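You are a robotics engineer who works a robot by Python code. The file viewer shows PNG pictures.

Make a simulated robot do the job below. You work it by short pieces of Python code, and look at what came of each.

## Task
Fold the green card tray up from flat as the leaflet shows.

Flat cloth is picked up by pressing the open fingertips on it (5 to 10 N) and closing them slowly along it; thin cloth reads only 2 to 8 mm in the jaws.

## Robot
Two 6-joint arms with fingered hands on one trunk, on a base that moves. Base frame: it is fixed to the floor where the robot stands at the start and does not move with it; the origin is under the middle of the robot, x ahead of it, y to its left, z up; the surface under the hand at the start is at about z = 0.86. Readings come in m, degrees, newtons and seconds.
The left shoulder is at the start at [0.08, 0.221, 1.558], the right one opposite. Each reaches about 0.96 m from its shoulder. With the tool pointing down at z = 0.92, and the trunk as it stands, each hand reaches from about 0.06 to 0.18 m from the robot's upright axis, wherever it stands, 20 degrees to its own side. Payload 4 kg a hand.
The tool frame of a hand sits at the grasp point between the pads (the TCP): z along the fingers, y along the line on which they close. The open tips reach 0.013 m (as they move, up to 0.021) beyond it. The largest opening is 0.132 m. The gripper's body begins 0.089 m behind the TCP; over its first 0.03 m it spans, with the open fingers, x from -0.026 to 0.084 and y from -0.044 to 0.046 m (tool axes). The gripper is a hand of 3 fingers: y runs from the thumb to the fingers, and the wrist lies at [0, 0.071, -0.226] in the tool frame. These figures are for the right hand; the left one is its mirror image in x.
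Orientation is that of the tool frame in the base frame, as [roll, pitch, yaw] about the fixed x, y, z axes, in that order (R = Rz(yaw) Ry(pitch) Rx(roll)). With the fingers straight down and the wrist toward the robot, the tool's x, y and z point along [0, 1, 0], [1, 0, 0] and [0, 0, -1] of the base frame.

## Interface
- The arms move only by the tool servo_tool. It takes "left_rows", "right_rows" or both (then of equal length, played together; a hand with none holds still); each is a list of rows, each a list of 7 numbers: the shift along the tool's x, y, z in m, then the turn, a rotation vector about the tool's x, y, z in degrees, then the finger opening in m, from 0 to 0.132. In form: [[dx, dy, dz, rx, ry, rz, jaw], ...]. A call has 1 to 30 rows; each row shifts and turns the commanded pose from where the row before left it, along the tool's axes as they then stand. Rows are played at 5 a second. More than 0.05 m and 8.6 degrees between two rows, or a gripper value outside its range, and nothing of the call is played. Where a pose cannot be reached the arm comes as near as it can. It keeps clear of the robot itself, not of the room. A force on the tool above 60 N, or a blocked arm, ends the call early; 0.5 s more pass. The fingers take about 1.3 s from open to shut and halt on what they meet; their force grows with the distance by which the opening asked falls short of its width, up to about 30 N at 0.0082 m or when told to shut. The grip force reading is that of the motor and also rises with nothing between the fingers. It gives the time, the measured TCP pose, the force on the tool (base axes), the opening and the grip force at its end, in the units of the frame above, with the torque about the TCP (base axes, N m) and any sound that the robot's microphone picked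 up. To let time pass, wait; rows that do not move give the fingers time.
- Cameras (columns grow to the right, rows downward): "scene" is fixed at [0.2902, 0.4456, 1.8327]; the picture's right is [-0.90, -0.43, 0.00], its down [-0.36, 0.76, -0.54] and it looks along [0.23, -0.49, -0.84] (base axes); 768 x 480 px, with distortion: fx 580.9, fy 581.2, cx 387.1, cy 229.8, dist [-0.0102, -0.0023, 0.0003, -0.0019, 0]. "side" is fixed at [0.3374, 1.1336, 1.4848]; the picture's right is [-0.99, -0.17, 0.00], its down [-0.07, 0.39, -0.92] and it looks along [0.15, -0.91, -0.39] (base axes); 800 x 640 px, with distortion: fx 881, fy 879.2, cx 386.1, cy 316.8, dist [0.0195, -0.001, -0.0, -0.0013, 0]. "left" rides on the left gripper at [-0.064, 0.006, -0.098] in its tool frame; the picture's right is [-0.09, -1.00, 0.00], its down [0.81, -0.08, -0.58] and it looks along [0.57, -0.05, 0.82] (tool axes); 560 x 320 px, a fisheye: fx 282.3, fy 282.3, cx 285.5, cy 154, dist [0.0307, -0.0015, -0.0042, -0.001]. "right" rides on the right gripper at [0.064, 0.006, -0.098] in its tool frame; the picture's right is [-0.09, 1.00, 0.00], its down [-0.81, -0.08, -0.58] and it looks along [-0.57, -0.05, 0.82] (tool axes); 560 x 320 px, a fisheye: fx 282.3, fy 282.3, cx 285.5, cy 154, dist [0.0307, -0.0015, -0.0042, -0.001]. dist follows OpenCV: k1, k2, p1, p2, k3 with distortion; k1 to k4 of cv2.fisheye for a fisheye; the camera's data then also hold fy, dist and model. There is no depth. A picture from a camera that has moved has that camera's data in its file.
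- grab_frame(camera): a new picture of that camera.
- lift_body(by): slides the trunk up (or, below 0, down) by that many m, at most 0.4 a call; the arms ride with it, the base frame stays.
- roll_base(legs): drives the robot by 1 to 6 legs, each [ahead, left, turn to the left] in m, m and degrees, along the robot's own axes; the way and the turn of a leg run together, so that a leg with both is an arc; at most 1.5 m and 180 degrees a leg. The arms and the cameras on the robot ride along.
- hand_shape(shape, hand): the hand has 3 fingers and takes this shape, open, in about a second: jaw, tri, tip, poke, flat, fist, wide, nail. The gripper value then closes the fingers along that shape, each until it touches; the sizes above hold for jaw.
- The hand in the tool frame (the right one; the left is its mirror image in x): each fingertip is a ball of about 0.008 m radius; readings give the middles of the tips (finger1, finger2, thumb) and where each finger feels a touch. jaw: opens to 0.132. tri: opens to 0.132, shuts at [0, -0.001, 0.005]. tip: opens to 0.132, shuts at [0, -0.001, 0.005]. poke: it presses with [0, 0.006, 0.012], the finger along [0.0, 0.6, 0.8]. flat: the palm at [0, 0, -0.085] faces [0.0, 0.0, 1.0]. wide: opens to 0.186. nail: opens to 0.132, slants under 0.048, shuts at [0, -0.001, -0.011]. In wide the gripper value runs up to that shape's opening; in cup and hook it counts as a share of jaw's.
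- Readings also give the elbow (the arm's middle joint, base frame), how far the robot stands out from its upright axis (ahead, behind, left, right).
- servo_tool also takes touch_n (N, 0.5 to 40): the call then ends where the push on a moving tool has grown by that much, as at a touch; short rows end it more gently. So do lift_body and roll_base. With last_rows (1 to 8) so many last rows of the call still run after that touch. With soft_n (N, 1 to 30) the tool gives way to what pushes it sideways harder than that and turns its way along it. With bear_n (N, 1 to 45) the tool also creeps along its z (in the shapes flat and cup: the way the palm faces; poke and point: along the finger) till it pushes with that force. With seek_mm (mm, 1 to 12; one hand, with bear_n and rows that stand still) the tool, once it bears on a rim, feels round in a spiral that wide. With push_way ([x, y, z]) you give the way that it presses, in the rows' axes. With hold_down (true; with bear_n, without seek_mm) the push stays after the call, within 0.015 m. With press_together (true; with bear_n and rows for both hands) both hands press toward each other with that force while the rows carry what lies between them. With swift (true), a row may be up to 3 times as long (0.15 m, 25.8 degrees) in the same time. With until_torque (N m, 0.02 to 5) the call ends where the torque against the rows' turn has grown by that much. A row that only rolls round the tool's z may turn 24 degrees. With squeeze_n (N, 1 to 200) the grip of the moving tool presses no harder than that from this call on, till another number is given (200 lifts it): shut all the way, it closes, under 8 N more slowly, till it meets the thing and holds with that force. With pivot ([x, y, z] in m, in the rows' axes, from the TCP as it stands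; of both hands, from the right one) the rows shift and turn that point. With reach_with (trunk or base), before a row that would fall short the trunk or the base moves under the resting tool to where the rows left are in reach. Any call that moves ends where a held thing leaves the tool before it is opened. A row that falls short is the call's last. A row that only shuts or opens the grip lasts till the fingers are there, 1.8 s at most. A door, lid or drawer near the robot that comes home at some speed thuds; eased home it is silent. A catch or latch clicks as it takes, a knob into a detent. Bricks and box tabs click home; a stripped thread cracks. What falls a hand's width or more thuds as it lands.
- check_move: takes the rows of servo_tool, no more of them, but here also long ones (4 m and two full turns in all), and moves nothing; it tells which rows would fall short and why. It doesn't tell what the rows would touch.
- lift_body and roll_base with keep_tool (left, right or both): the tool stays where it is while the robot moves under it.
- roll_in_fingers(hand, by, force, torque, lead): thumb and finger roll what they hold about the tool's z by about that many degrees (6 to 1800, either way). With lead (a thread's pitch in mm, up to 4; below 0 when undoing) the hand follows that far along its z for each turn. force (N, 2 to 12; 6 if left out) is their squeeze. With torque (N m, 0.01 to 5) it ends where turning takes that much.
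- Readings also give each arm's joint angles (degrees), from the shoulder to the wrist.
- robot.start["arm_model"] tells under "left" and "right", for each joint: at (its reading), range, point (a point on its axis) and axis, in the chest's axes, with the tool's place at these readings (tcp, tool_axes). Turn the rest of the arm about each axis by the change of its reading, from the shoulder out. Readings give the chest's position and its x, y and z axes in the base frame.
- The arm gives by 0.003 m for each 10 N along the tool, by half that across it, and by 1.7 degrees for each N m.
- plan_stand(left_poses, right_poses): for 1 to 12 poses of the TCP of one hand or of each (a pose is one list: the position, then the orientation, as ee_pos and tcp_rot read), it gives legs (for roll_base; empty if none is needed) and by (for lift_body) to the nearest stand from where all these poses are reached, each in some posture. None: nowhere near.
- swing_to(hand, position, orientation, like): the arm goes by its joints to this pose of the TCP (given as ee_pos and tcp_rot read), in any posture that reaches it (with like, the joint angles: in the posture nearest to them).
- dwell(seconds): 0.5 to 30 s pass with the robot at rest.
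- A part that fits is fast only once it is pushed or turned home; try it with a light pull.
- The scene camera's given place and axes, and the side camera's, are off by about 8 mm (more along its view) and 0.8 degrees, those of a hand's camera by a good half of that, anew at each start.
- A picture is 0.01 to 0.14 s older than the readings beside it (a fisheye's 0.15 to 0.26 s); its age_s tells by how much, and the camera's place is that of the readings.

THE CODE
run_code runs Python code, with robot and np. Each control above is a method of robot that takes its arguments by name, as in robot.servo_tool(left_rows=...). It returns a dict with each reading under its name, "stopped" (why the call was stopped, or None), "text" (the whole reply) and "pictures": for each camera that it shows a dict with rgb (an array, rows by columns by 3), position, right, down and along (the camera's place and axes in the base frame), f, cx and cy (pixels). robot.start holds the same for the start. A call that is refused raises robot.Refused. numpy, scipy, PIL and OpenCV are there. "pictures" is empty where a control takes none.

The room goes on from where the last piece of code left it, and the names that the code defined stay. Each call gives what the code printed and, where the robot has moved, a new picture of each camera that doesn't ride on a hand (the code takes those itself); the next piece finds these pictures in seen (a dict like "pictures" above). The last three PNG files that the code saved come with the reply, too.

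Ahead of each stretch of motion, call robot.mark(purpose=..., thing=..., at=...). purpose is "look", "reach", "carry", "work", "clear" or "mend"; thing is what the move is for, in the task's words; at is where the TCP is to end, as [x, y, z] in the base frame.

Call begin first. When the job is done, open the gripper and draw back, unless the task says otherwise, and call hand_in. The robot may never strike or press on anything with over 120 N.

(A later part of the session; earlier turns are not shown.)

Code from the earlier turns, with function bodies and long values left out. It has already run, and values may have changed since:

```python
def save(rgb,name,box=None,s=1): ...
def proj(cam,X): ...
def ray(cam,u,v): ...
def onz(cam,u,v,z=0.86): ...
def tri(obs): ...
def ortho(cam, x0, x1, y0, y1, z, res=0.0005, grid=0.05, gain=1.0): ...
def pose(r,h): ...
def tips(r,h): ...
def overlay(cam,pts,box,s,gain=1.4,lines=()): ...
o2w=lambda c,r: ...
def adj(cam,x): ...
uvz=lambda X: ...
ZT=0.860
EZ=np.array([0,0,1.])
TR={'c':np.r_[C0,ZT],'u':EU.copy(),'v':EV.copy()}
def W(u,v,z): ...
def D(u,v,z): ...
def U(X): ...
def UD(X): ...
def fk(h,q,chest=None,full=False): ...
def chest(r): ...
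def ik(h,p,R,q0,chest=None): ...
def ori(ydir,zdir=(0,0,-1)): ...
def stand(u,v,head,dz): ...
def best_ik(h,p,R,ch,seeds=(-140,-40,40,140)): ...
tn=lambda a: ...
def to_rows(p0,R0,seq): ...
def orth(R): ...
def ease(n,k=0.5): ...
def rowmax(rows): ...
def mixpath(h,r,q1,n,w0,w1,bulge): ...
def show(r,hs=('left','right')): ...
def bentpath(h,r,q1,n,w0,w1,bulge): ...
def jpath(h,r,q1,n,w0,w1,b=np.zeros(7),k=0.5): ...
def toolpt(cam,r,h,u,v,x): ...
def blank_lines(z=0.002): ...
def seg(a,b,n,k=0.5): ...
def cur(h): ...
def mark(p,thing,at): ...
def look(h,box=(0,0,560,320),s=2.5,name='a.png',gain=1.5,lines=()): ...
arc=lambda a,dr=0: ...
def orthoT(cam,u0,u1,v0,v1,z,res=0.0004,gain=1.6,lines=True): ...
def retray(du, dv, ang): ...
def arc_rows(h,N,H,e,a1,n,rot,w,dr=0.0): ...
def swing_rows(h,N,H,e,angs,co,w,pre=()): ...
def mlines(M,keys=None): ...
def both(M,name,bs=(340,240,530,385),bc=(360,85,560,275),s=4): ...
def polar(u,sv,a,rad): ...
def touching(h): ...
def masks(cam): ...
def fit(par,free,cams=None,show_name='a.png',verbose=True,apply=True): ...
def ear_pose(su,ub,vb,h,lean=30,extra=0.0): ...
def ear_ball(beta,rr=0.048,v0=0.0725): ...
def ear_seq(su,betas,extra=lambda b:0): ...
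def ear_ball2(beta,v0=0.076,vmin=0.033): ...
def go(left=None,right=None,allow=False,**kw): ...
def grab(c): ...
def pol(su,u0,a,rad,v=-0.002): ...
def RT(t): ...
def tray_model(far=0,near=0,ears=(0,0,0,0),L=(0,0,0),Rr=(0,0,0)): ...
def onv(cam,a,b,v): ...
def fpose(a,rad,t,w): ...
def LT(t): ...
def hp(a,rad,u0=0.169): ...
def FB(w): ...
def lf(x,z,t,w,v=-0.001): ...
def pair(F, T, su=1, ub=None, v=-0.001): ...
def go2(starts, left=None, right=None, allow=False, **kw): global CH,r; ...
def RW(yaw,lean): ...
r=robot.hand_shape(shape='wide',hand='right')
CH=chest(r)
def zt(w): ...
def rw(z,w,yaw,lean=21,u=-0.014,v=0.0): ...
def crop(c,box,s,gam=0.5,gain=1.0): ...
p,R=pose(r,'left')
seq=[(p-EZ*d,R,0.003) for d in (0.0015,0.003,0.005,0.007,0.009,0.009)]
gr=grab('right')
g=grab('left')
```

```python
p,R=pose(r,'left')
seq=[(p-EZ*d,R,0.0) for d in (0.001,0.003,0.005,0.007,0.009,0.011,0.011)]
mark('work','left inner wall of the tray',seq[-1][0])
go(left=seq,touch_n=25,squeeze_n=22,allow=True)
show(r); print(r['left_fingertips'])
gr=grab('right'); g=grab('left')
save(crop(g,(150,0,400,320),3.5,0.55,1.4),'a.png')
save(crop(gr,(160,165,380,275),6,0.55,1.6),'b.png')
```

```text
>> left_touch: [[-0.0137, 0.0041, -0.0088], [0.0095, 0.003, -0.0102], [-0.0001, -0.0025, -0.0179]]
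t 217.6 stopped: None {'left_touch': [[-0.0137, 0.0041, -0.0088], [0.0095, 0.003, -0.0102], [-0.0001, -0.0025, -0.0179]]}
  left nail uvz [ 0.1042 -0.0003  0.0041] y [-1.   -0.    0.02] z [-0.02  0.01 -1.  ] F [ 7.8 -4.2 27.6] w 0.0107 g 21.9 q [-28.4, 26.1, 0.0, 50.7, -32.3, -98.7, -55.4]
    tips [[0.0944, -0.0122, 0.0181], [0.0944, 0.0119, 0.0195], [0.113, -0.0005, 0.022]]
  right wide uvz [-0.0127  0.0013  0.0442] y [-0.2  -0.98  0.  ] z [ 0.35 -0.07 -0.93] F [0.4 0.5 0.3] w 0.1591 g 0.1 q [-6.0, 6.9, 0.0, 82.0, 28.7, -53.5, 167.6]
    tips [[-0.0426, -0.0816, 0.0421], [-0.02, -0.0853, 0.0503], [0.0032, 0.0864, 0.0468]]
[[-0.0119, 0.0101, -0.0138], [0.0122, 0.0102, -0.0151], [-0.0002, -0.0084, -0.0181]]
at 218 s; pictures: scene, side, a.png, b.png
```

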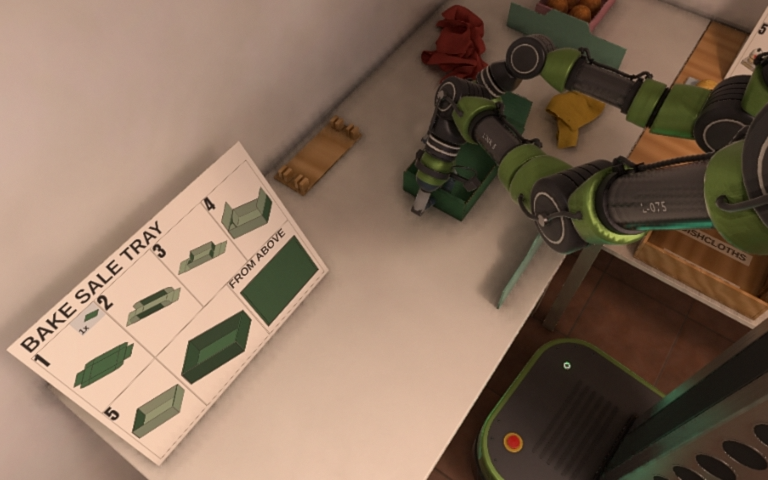

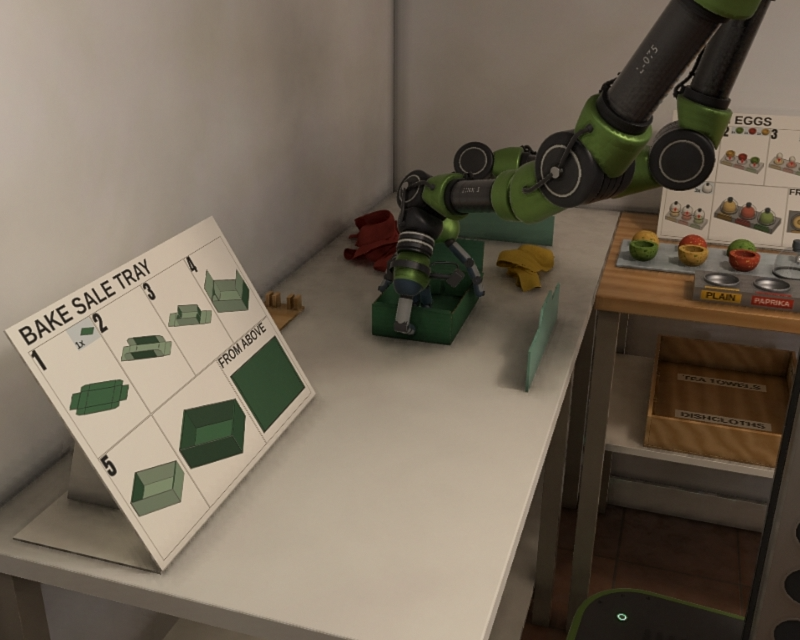

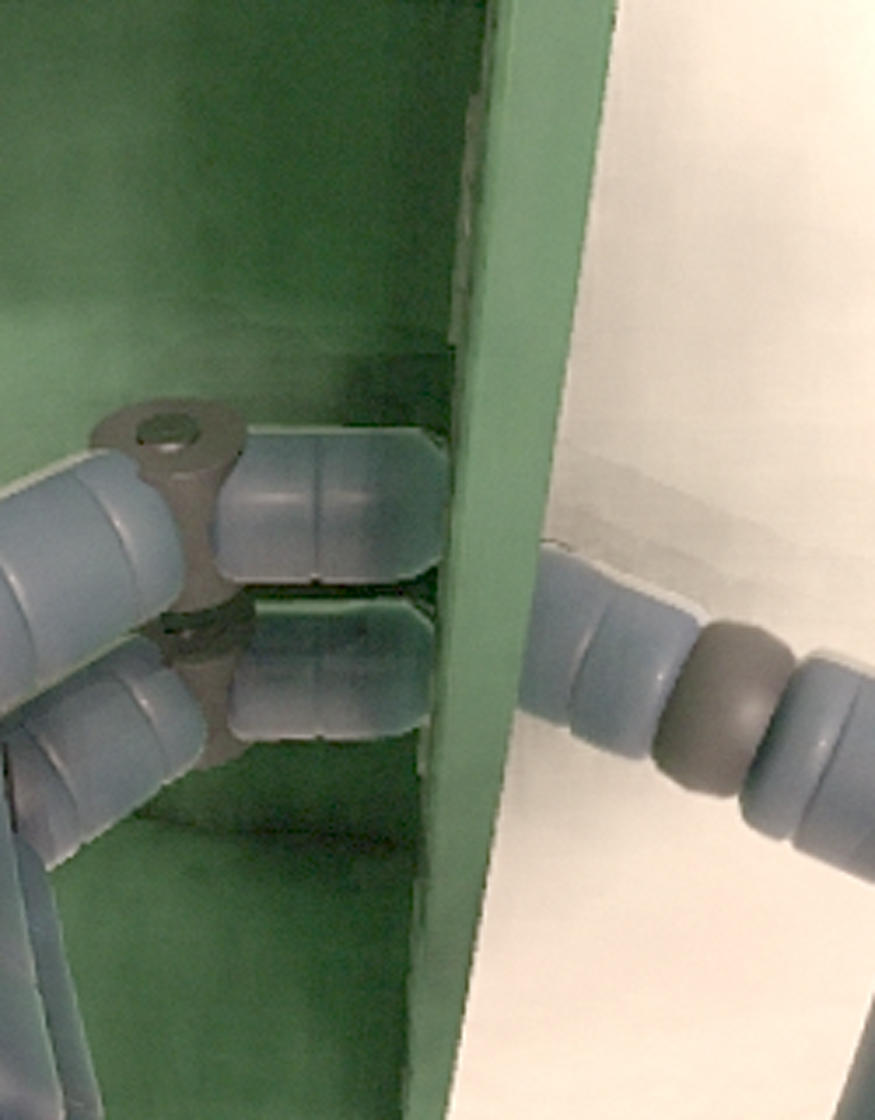

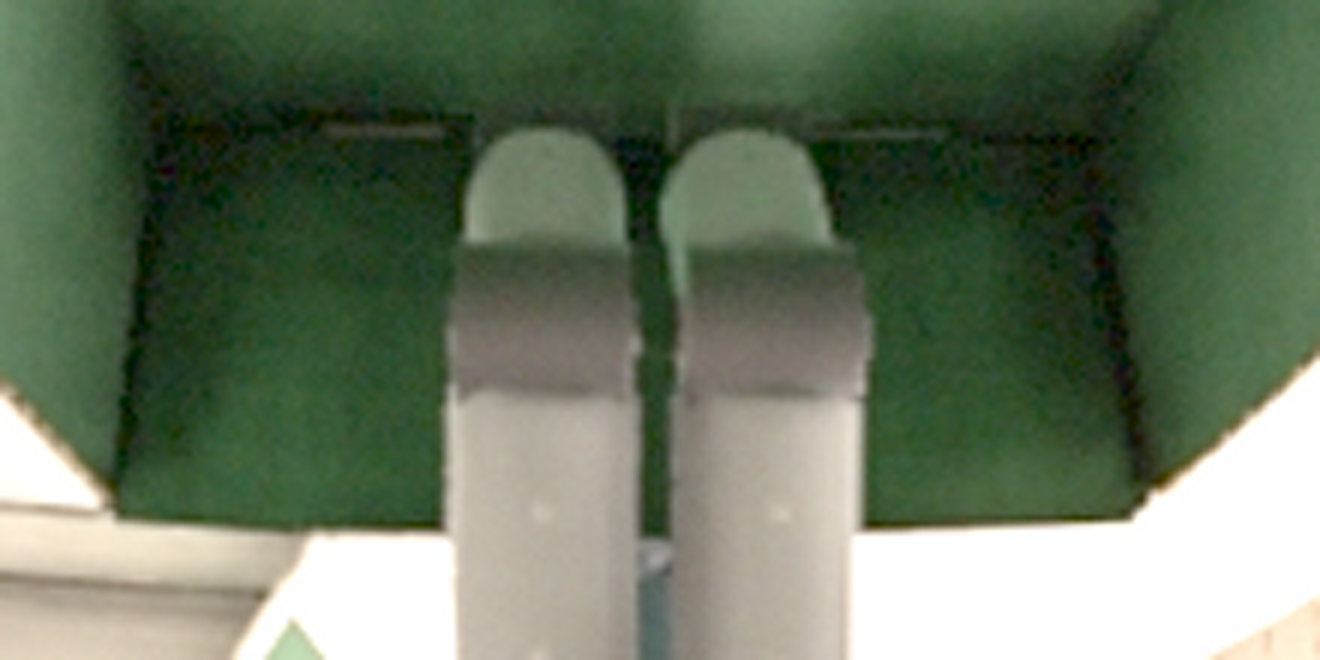

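```python
def handcaps(h,p,R,w,shape):
    sx=1 if h=='right' else -1; C=[]
    if shape=='nail':
        y=w/2+0.0085; ch=[(y,-0.012),(y+0.021,-0.027),(0.045+w*0.33,-0.05),(0.03,-0.095)]
    else:
        y=min(w,0.182)/2+0.0085; z=min(zt(w),0.006); b=max(0,0.132-w)*0.22
        ch=[(y,z),(y*0.8+0.006+b*0.3,z-0.024),(y*0.55+0.016+b,-0.048+0.3*min(z,0)),(0.03,-0.095)]
    for x,s in((0.012,1),(-0.012,1),(0,-1)):
        for a,b_ in zip(ch[:-1],ch[1:]): C.append(((x,s*a[0],a[1]),(x,s*b_[0],b_[1]),0.0105))
    C+=[((0,-0.018,-0.11),(0,0.018,-0.11),0.03),((0,0.01,-0.125),(0,0.071,-0.226),0.038),((0,0.071,-0.226),(0,0.071,-0.226),0.052),((sx*0.03,0.006,-0.108),(sx*0.068,0.006,-0.104),0.017)]
    out=[]
    for a,b_,rad in C:
        for t in np.linspace(0,1,5): out.append([*(p+R@(np.array(a)*(1-t)+np.array(b_)*t)),rad])
    return np.array(out)
def hdist(A,B):
    d=np.linalg.norm(A[:,None,:3]-B[None,:,:3],axis=2)-A[:,None,3]-B[None,:,3]; i,j=np.unravel_index(d.argmin(),d.shape); return round(float(d.min()),4),i//5,j//5
def traypts(M):
    P=[]
    for Q in M.values():
        for a,b in zip(Q[:-1],Q[1:]):
            for t in np.linspace(0,1,max(2,int(np.linalg.norm(a-b)/0.004))): P.append([*W(*(a*(1-t)+b*t)),0.002])
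    return np.array(P)
F1=lambda w:np.array([0.012,min(w,0.182)/2+0.008,min(zt(w),0.006)])
def rf(u,v,z,yaw,lean,w): R=RW(yaw,lean); return (W(u,v,z)-R@F1(w),R,w)
print(U(tips(r,'right')))
pathR=[(-0.043,-0.088,0.048,11.5,21,0.172),(-0.042,-0.089,0.062,12,21.5,0.172),(-0.038,-0.082,0.076,13,23,0.169),(-0.030,-0.058,0.083,14,26,0.16),(-0.018,-0.025,0.085,14,30,0.148),(-0.002,0.010,0.085,14,34,0.136),(0.020,0.038,0.085,14,38,0.124),(0.048,0.051,0.085,14,42,0.115),(0.074,0.052,0.084,14,45,0.11),(0.094,0.051,0.082,14,47,0.11),(0.1025,0.050,0.079,14,47,0.11)]
seqR=[rf(*a) for a in pathR]
LH=handcaps('left',*pose(r,'left'),0.008,'nail'); TP=traypts(tray_model(90,90,(90,90,85,85),(90,90,90),(52,14,14)))
for s_ in seqR+[rf(0.1025,0.05,0.066,14,47,0.11)]:
    A=handcaps('right',s_[0],s_[1],s_[2],'wide'); q,e_=best_ik('right',s_[0],s_[1],CH,seeds=(150,))
    print(U(s_[0]).round(3),hdist(A,LH),hdist(A,TP)[:2],np.round(q),e_)
rows=to_rows(*pose(r,'right'),seqR); print(rowmax(rows)); print(robot.check_move(right_rows=rows)['text'])
```

```text
[[-0.0426 -0.0816  0.0421]
 [-0.02   -0.0853  0.0503]
 [ 0.0032  0.0864  0.0468]]
[-0.011  0.001  0.046] (0.0269, np.int64(10), np.int64(11)) (-0.001, np.int64(0)) [ -6.   8.   0.  81.  29. -53. 168.] 0.0
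[-0.009  0.     0.06 ] (0.0194, np.int64(10), np.int64(11)) (0.0069, np.int64(0)) [ -6.   7.   0.  83.  29. -56. 168.] 0.0
[-0.004  0.005  0.075] (0.0115, np.int64(10), np.int64(11)) (0.0107, np.int64(0)) [ -6.   9.   0.  84.  30. -58. 168.] 0.0
[0.003 0.024 0.086] (0.0114, np.int64(10), np.int64(11)) (0.0164, np.int64(0)) [ -5.  12.   0.  80.  34. -59. 167.] 0.0
[0.011 0.052 0.092] (0.0222, np.int64(10), np.int64(11)) (0.0404, np.int64(0)) [ -5.  18.   0.  73.  38. -59. 166.] 0.0
[0.024 0.082 0.096] (0.033, np.int64(3), np.int64(9)) (0.054, np.int64(0)) [ -5.  24.   0.  63.  44. -56. 164.] 0.0
[0.043 0.105 0.097] (0.0204, np.int64(3), np.int64(2)) (0.0307, np.int64(0)) [ -5.  29.   0.  52.  49. -54. 161.] 0.0
[0.069 0.113 0.097] (0.0138, np.int64(3), np.int64(9)) (0.0221, np.int64(0)) [ -7.  33.   0.  45.  55. -51. 158.] 0.0
[0.093 0.112 0.097] (0.0079, np.int64(3), np.int64(10)) (0.0206, np.int64(0)) [ -8.  34.   0.  41.  59. -49. 156.] 0.0
[0.113 0.111 0.095] (0.0081, np.int64(3), np.int64(10)) (0.0123, np.int64(0)) [-10.  36.   0.  37.  63. -47. 154.] 0.0
[0.121 0.11  0.092] (0.0091, np.int64(3), np.int64(9)) (0.0087, np.int64(0)) [-11.  36.   0.  36.  63. -46. 154.] 0.0
[0.121 0.11  0.079] (0.0141, np.int64(4), np.int64(10)) (-0.0041, np.int64(0)) [-11.  39.   0.  28.  68. -44. 148.] 0.0
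(np.float64(0.0324), np.float64(4.0))
every row is in reach
right fingertips at the last pose, as now bent (base frame): [[0.542, -0.232, 0.945], [0.542, -0.215, 0.962], [0.714, -0.21, 0.954]]
at 218 s; pictures: scene, side
```

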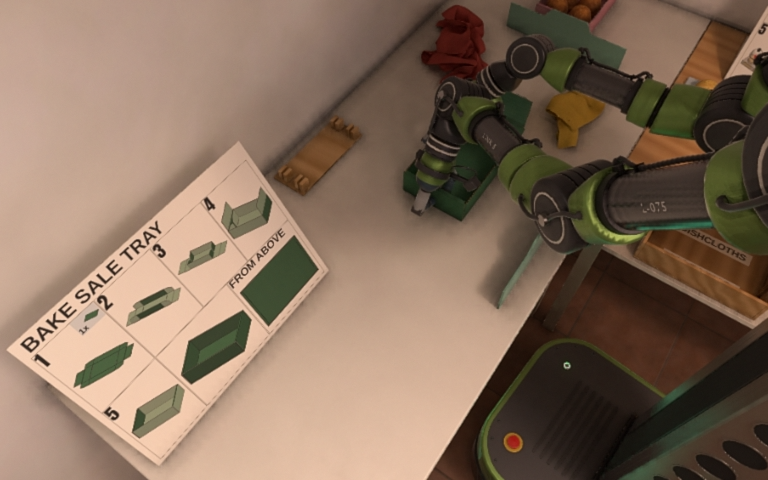

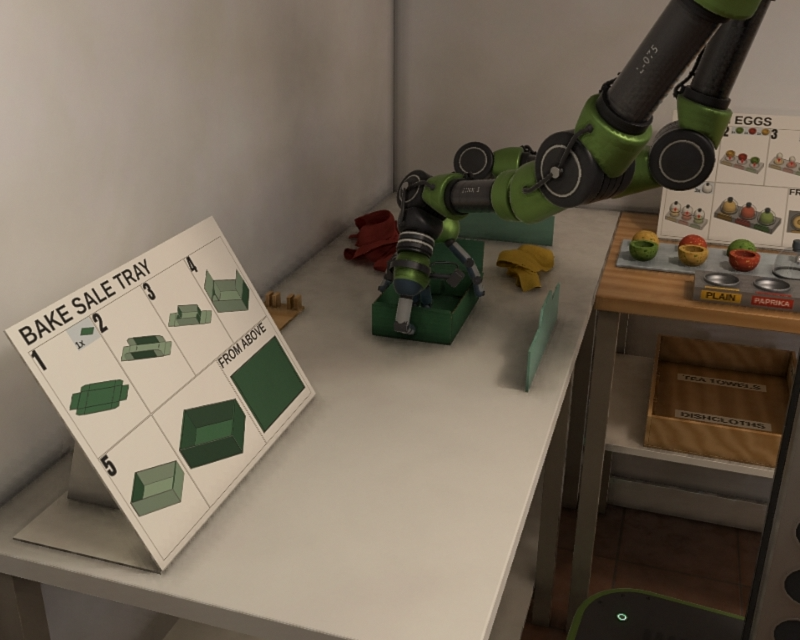

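```python
pathR=[(-0.043,-0.088,0.048,11.5,21,0.172),(-0.044,-0.089,0.062,12,23,0.172),(-0.042,-0.082,0.076,13,26,0.169),(-0.036,-0.058,0.083,14,29,0.16),(-0.024,-0.025,0.085,14,33,0.148),(-0.006,0.010,0.085,14,37,0.136),(0.018,0.039,0.085,14,41,0.124),(0.046,0.053,0.084,14,44,0.115),(0.073,0.054,0.083,14,46,0.11),(0.094,0.053,0.081,14,47,0.11),(0.1025,0.052,0.079,14,47,0.11)]
seqR=[rf(*a) for a in pathR]
print([hdist(handcaps('right',s_[0],s_[1],s_[2],'wide'),LH)[0] for s_ in seqR],[hdist(handcaps('right',s_[0],s_[1],s_[2],'wide'),TP)[0] for s_ in seqR])
p,R=pose(r,'left'); sl=[(p+EZ*d,R,0.0) for d in (0.002,0.004,0.0055)]; sl+=[sl[-1]]*(len(seqR)-3)
mark('reach','top of the left inner wall',seqR[-1][0])
go(left=sl,right=seqR,squeeze_n=12,allow=True)
show(r); print(r['right_fingertips'])
g=grab('left'); gr=grab('right')
save(crop(g,(150,100,400,320),4.5,0.6,1.3),'a.png')
save(crop(gr,(0,0,560,320),2,0.6,1.3),'b.png')
sd=grab('side'); sc=grab('scene')
both(tray_model(90,90,(90,90,85,85),(90,90,90),(52,14,14)),'c.png')
```

```text
[0.0269, 0.0241, 0.0214, 0.0232, 0.0334, 0.0374, 0.0235, 0.0169, 0.0102, 0.0103, 0.0109] [-0.001, 0.0068, 0.0107, 0.0164, 0.0404, 0.0538, 0.03, 0.0201, 0.0187, 0.0114, 0.0087]
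  >> left_touch: [[-0.0127, 0.0039, -0.0133], [0.0112, 0.003, -0.0141], [0.0001, -0.0029, -0.0146]]
t 220.4 stopped: None {'left_touch': [[-0.0127, 0.0039, -0.0133], [0.0112, 0.003, -0.0141], [0.0001, -0.0029, -0.0146]]}
  left nail uvz [0.1029 0.0005 0.0028] y [-1.   -0.    0.01] z [-0.01  0.   -1.  ] F [2.6 0.9 8.3] w 0.0076 g 12.0 q [-28.6, 26.0, 0.0, 50.7, -32.5, -98.9, -55.4]
    tips [[0.0929, -0.0121, 0.0156], [0.0942, 0.0118, 0.016], [0.1119, 0.0009, 0.0178]]
  right wide uvz [0.1208 0.1111 0.0898] y [-0.24 -0.97  0.  ] z [ 0.71 -0.18 -0.68] F [-0.5 -0.1 -0.5] w 0.1123 g 0.0 q [-11.0, 34.0, 0.0, 40.0, 61.6, -46.8, 156.7]
    tips [[0.1021, 0.0506, 0.0772], [0.1176, 0.0473, 0.0942], [0.1398, 0.1731, 0.0865]]
[[0.0118, 0.0632, 0.006], [-0.0115, 0.0627, 0.0061], [-0.0001, -0.0647, 0.0048]]
at 220 s; pictures: scene, side, a.png, b.png, c.png
```

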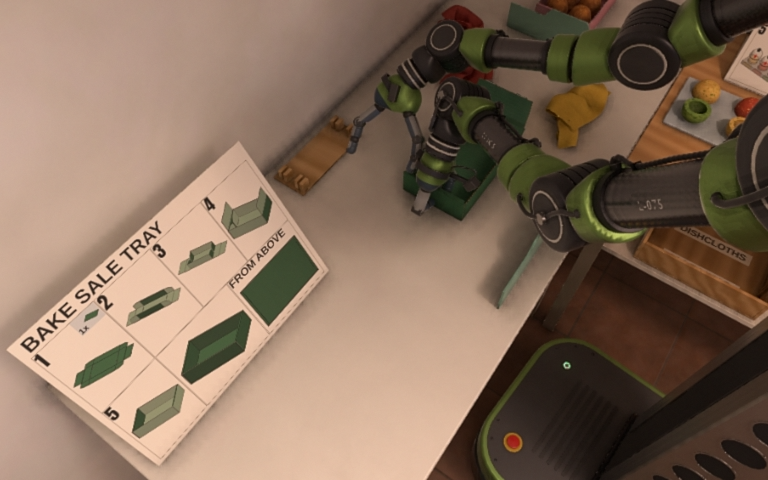

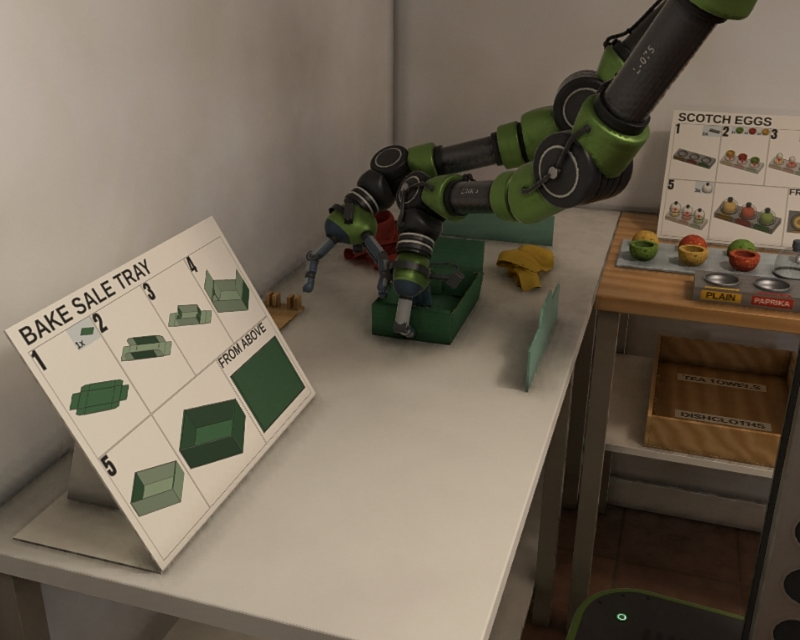

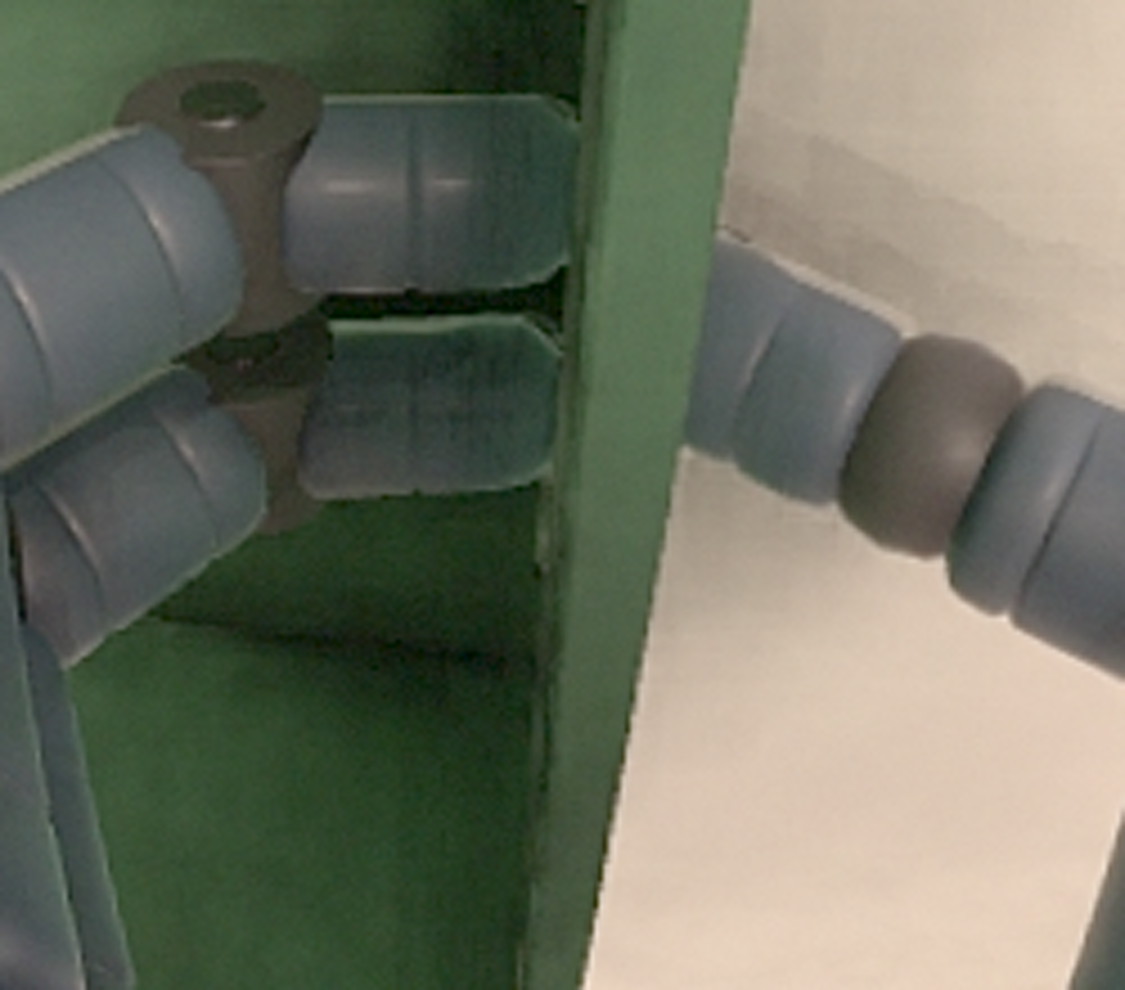

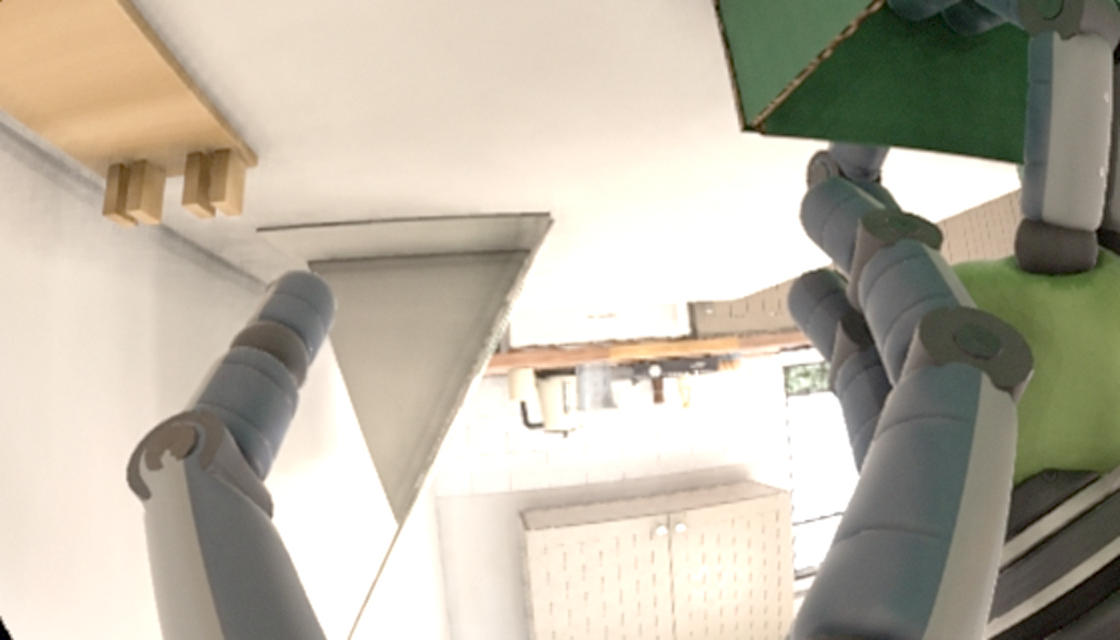

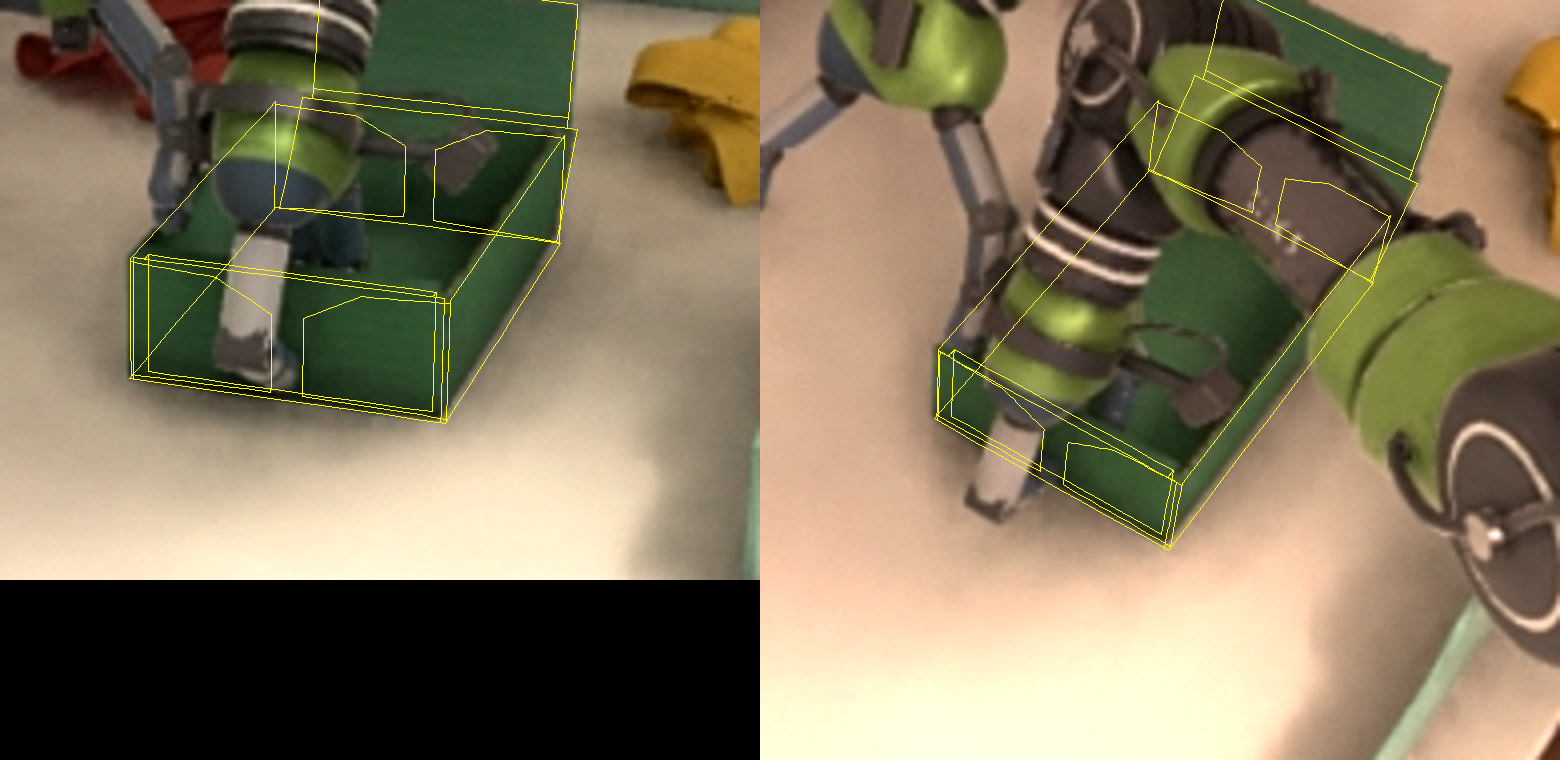

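```python
print(U(onz(g,150+545/4.5,100+900/4.5,ZT+0.061)),U(onz(g,150+600/4.5,100+900/4.5,ZT+0.060)))
p,R=pose(r,'right')
seq=[(p-EZ*d+TR['u']*min(d,0.015)*0.03,R,0.11) for d in (0.004,0.008,0.011,0.014,0.017,0.020,0.023)]
mark('work','top of the left inner wall',seq[-1][0])
go(right=seq,touch_n=22,allow=True)
show(r); print(r['right_fingertips'])
g=grab('left'); gr=grab('right')
save(crop(g,(150,0,400,320),3.5,0.6,1.3),'a.png')
save(crop(gr,(300,0,560,180),4,0.6,1.3),'b.png')
```

```text
[0.1037 0.0213 0.061 ] [0.1078 0.0228 0.06  ]
  >> left_touch: [[-0.0123, 0.0037, -0.0119], [0.0106, 0.004, -0.0127], [0.0002, -0.0023, -0.0151]]
  >> right_touch: [[0.0158, 0.0707, 0.0122], -, -]
t 222.5 stopped: None {'left_touch': [[-0.0123, 0.0037, -0.0119], [0.0106, 0.004, -0.0127], [0.0002, -0.0023, -0.0151]], 'right_touch': [[0.0158, 0.0707, 0.0122], None, None]}
  left nail uvz [0.1029 0.0004 0.0029] y [-1.   -0.    0.02] z [-0.02  0.01 -1.  ] F [0.4 2.9 6.8] w 0.0075 g 12.0 q [-28.6, 26.3, 0.0, 50.1, -32.5, -98.6, -55.2]
    tips [[0.0932, -0.0127, 0.0157], [0.0938, 0.0125, 0.0159], [0.1119, 0.0007, 0.0179]]
  right wide uvz [0.123  0.1153 0.0761] y [-0.23 -0.97  0.04] z [ 0.71 -0.19 -0.67] F [ 4.5  0.5 20.4] w 0.1101 g 0.1 q [-11.0, 40.0, 0.0, 26.4, 66.6, -43.9, 150.2]
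    tips [[0.1024, 0.0521, 0.0671], [0.1216, 0.0516, 0.0834], [0.1399, 0.1767, 0.0711]]
[[0.0123, 0.0659, 0.0035], [-0.0125, 0.0626, 0.0064], [0.0002, -0.0638, 0.0036]]
at 222 s; pictures: scene, side, a.png, b.png
```

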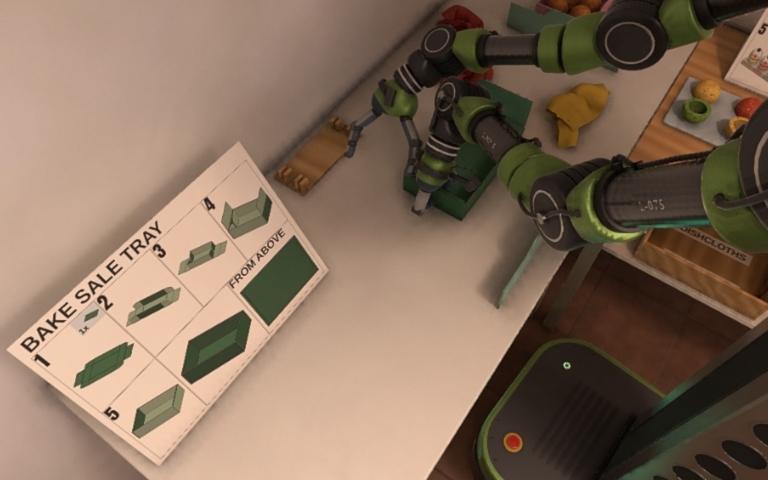

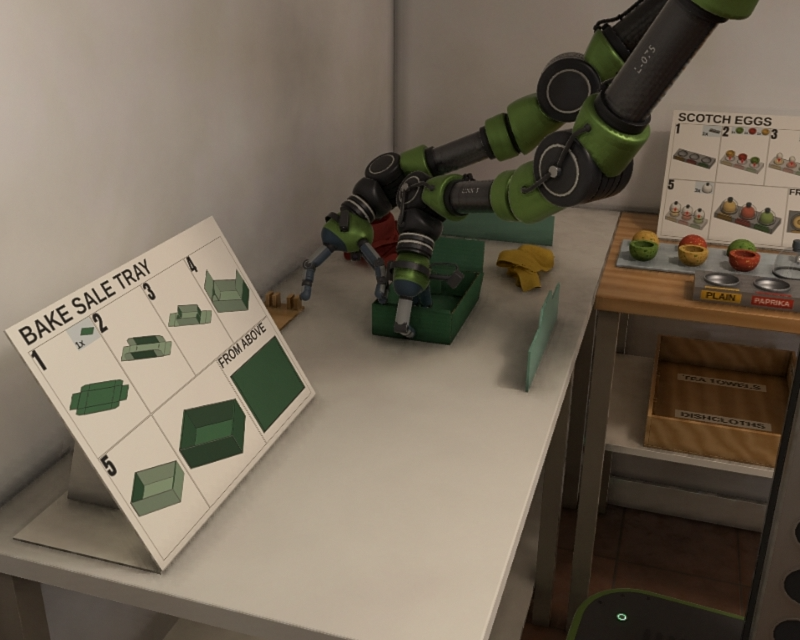

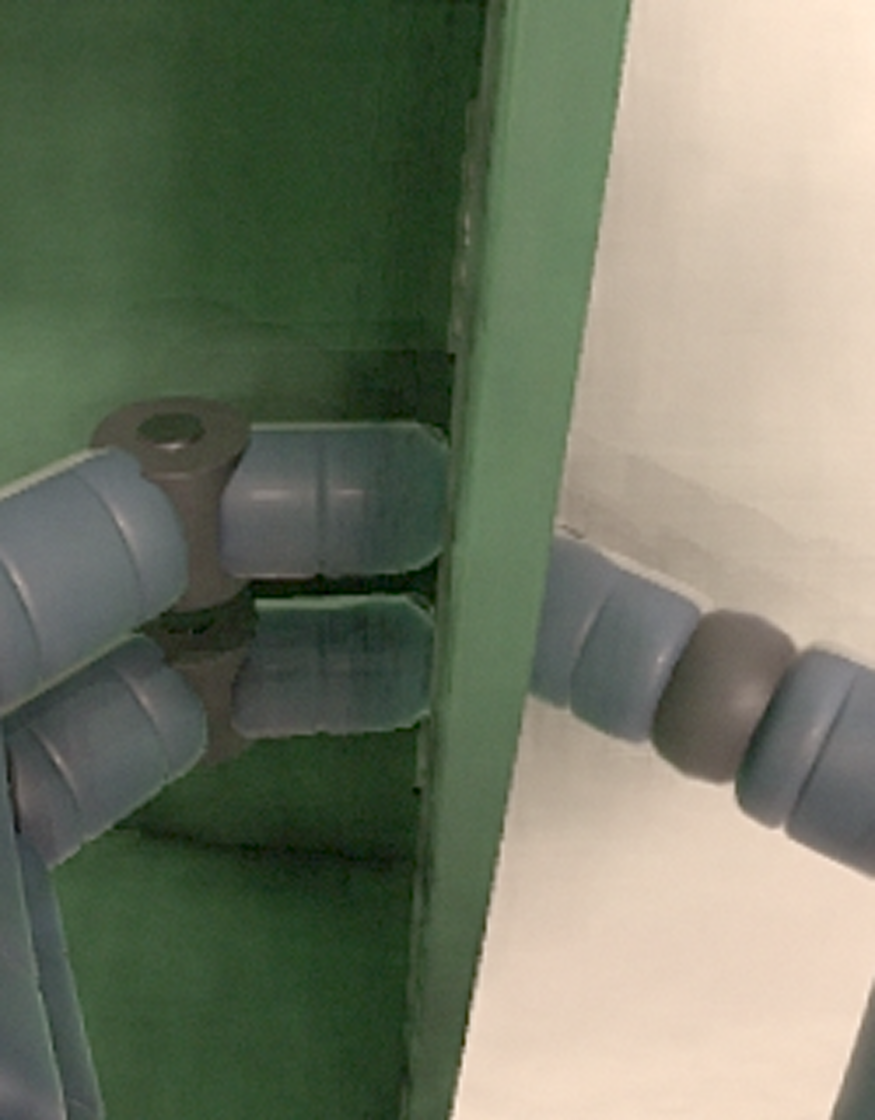

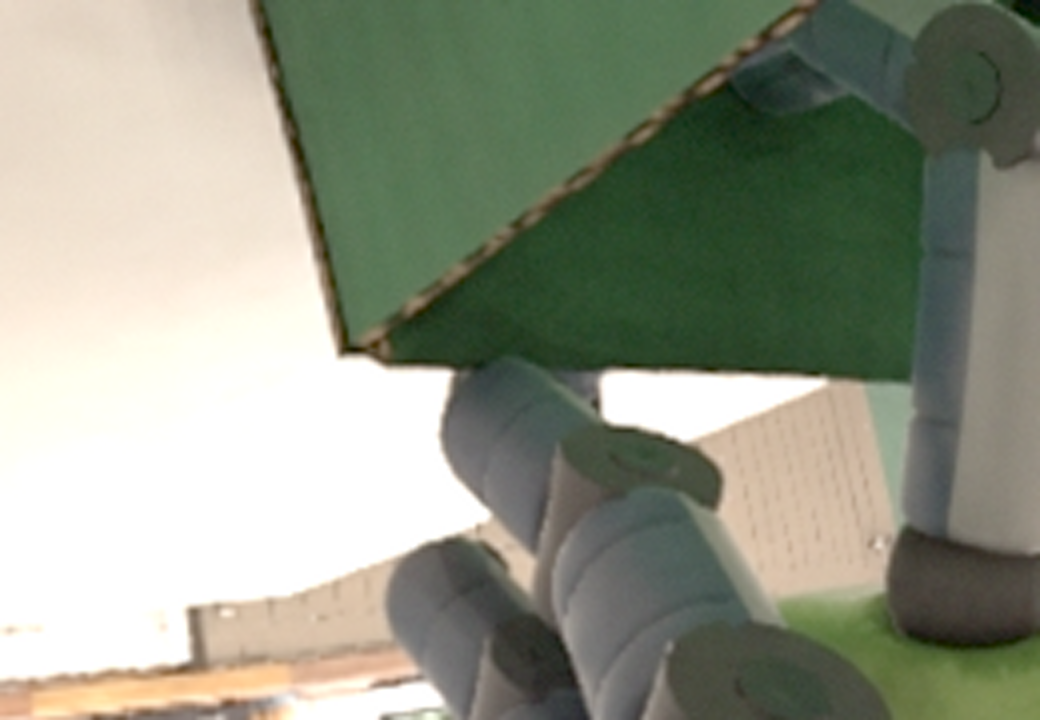

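```python
p,R=pose(r,'left')
seq=[(p+EZ*dz-TR['u']*du,R,w) for dz,du,w in ((0.001,0.0005,0.0085),(0.002,0.0015,0.012),(0.002,0.002,0.012),(0.002,0.002,0.012))]
mark('work','left inner wall of the tray',seq[-1][0])
go(left=seq,allow=True)
show(r); print(r['left_fingertips']); print([k for k in r.keys()])
g=grab('left'); gr=grab('right')
save(crop(g,(150,0,400,320),3.5,0.6,1.3),'a.png')
save(crop(gr,(300,0,560,180),4,0.6,1.3),'b.png')
```

```text
>> left_touch: [[-0.0125, 0.0035, -0.012], -, [-0.0002, -0.0047, -0.0157]]
  >> right_touch: [[0.0158, 0.0678, 0.0115], -, -]
t 224.8 stopped: None {'left_touch': [[-0.0125, 0.0035, -0.012], None, [-0.0002, -0.0047, -0.0157]], 'right_touch': [[0.0158, 0.0678, 0.0115], None, None]}
  left nail uvz [ 0.1023 -0.0018  0.0026] y [-1.   -0.    0.02] z [-0.02  0.   -1.  ] F [ 1.2 -0.2 -1.4] w 0.0124 g 0.1 q [-28.7, 26.4, 0.0, 49.7, -32.3, -98.5, -55.1]
    tips [[0.0903, -0.014, 0.014], [0.0906, 0.0103, 0.0144], [0.1131, -0.0019, 0.0176]]
  right wide uvz [0.1222 0.1137 0.0772] y [-0.23 -0.97  0.04] z [ 0.71 -0.2  -0.68] F [ 3.6 -2.7 20.1] w 0.1101 g 0.0 q [-11.0, 40.0, 0.0, 26.4, 66.3, -44.0, 150.6]
    tips [[0.1035, 0.0514, 0.068], [0.1208, 0.05, 0.0848], [0.1392, 0.1751, 0.0718]]
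[[-0.0122, 0.0122, -0.0112], [0.0121, 0.0118, -0.0116], [-0.0002, -0.0106, -0.0152]]
['stopped', 'text', 'time_s', 'left_ee_pos', 'left_tcp_rot', 'left_contact_force', 'left_moment', 'left_width', 'left_finger_force', 'left_shape', 'left_fingertips', 'left_touch', 'left_joint angles', 'left_elbow', 'right_ee_pos', 'right_tcp_rot', 'right_contact_force', 'right_moment', 'right_width', 'right_finger_force', 'right_shape', 'right_fingertips', 'right_touch', 'right_joint angles', 'right_elbow', "left joints allow a turn about the tool's z of", 'trunk travel left (down, up)', 'robot x, y, heading', 'stands out', 'chest position', 'chest axes', 'pictures']
at 225 s; pictures: scene, side, a.png, b.png
```

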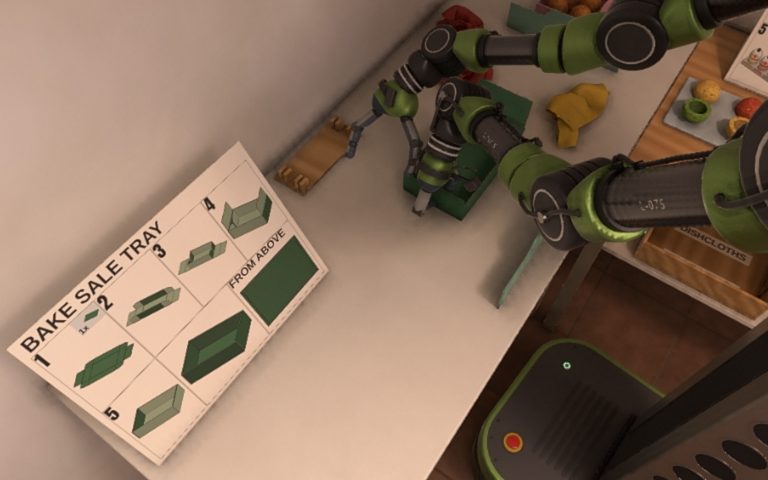

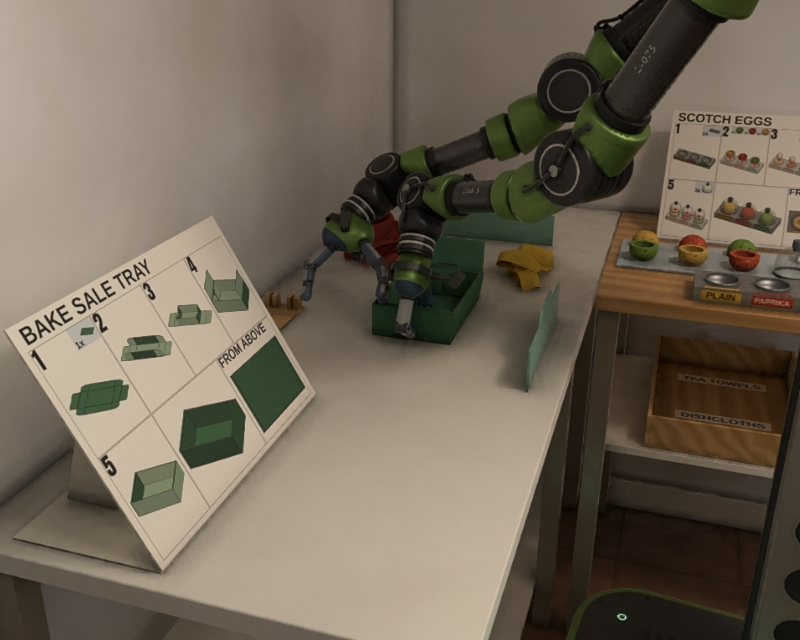

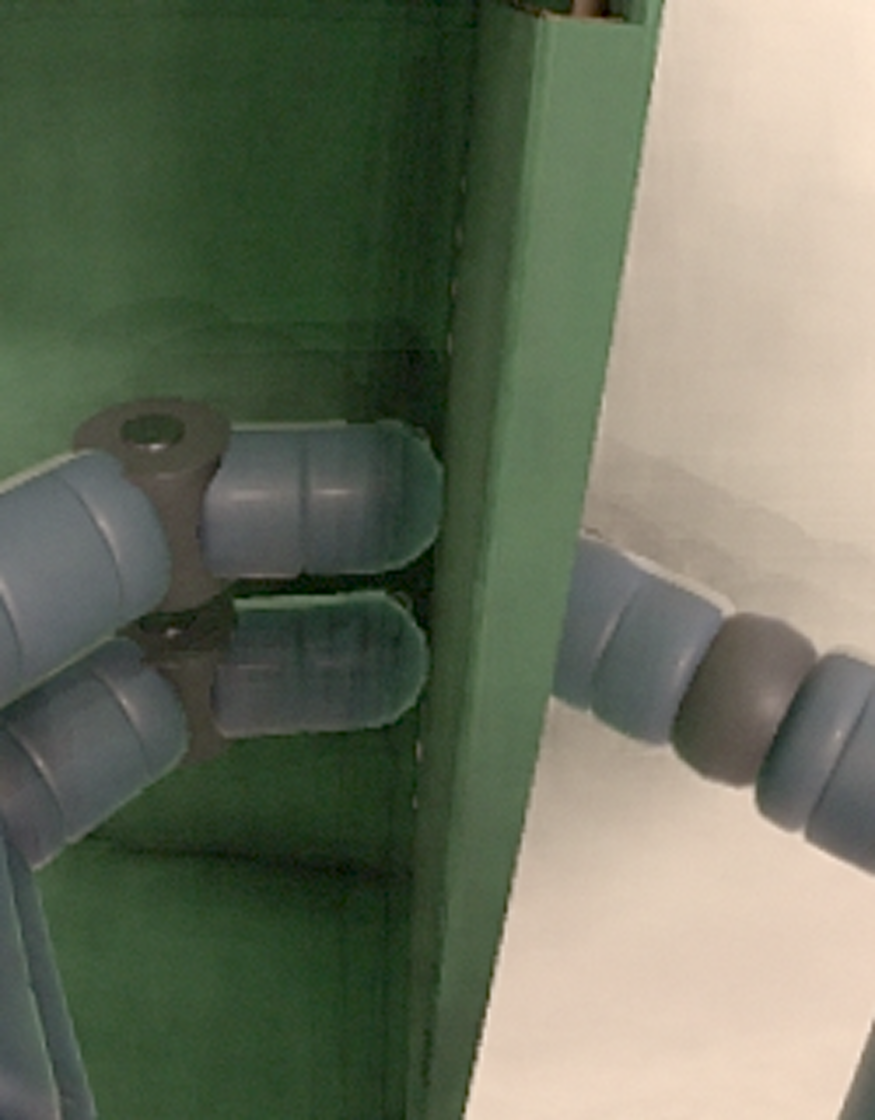

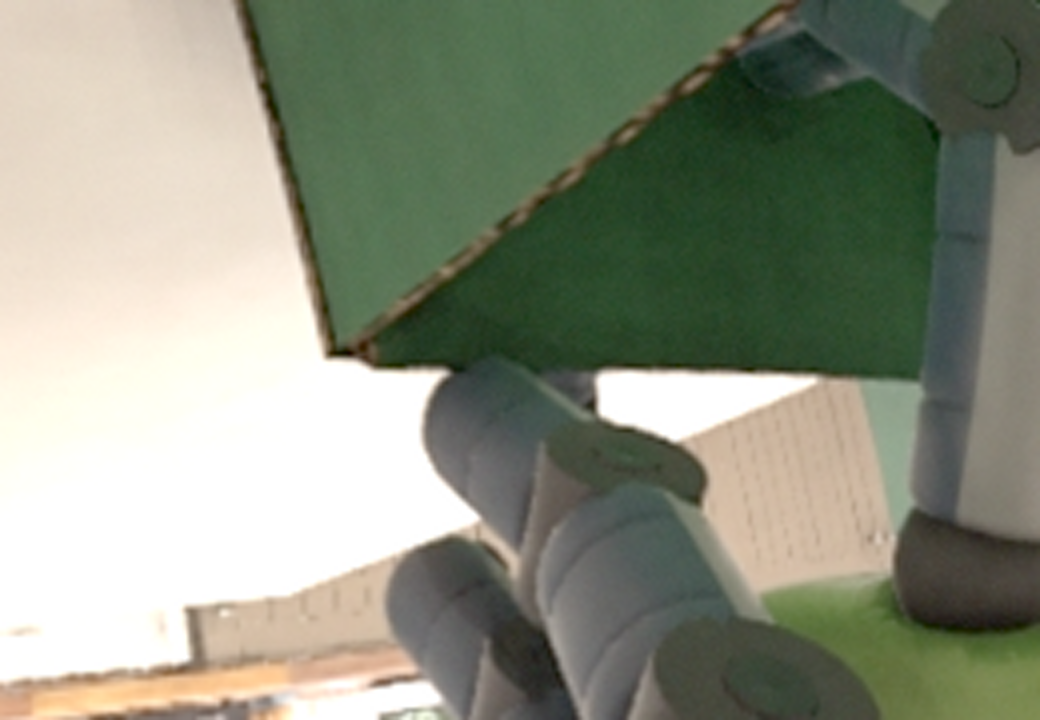

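```python
a=crop(g,(270,0,350,40),14,0.6,1.4); b=crop(g,(255,30,335,110),14,0.5,1.9)[:700]
save(np.vstack([a,b]),'a.png')
save(crop(gr,(370,70,420,105),20,0.6,1.3),'b.png')
sd=grab('side'); save(crop(sd,(365,290,470,350),10,0.6,1.6),'c.png')
for nm,px,z in (('foot',(150+453/3.5,290/3.5),0.004),('inner top',(150+515/3.5,290/3.5),0.060),('outer top',(150+618/3.5,290/3.5),0.059)):
    print(nm,U(onz(g,*px,ZT+z)))
print(U(g['position']),U(gr['position']))
```

```text
foot [ 0.0987 -0.0314  0.004 ]
inner top [ 0.1016 -0.053   0.06  ]
outer top [ 0.1062 -0.0531  0.059 ]
[ 0.0992 -0.0681  0.1004] [0.0081 0.1316 0.0976]
at 225 s; pictures: a.png, b.png, c.png
```

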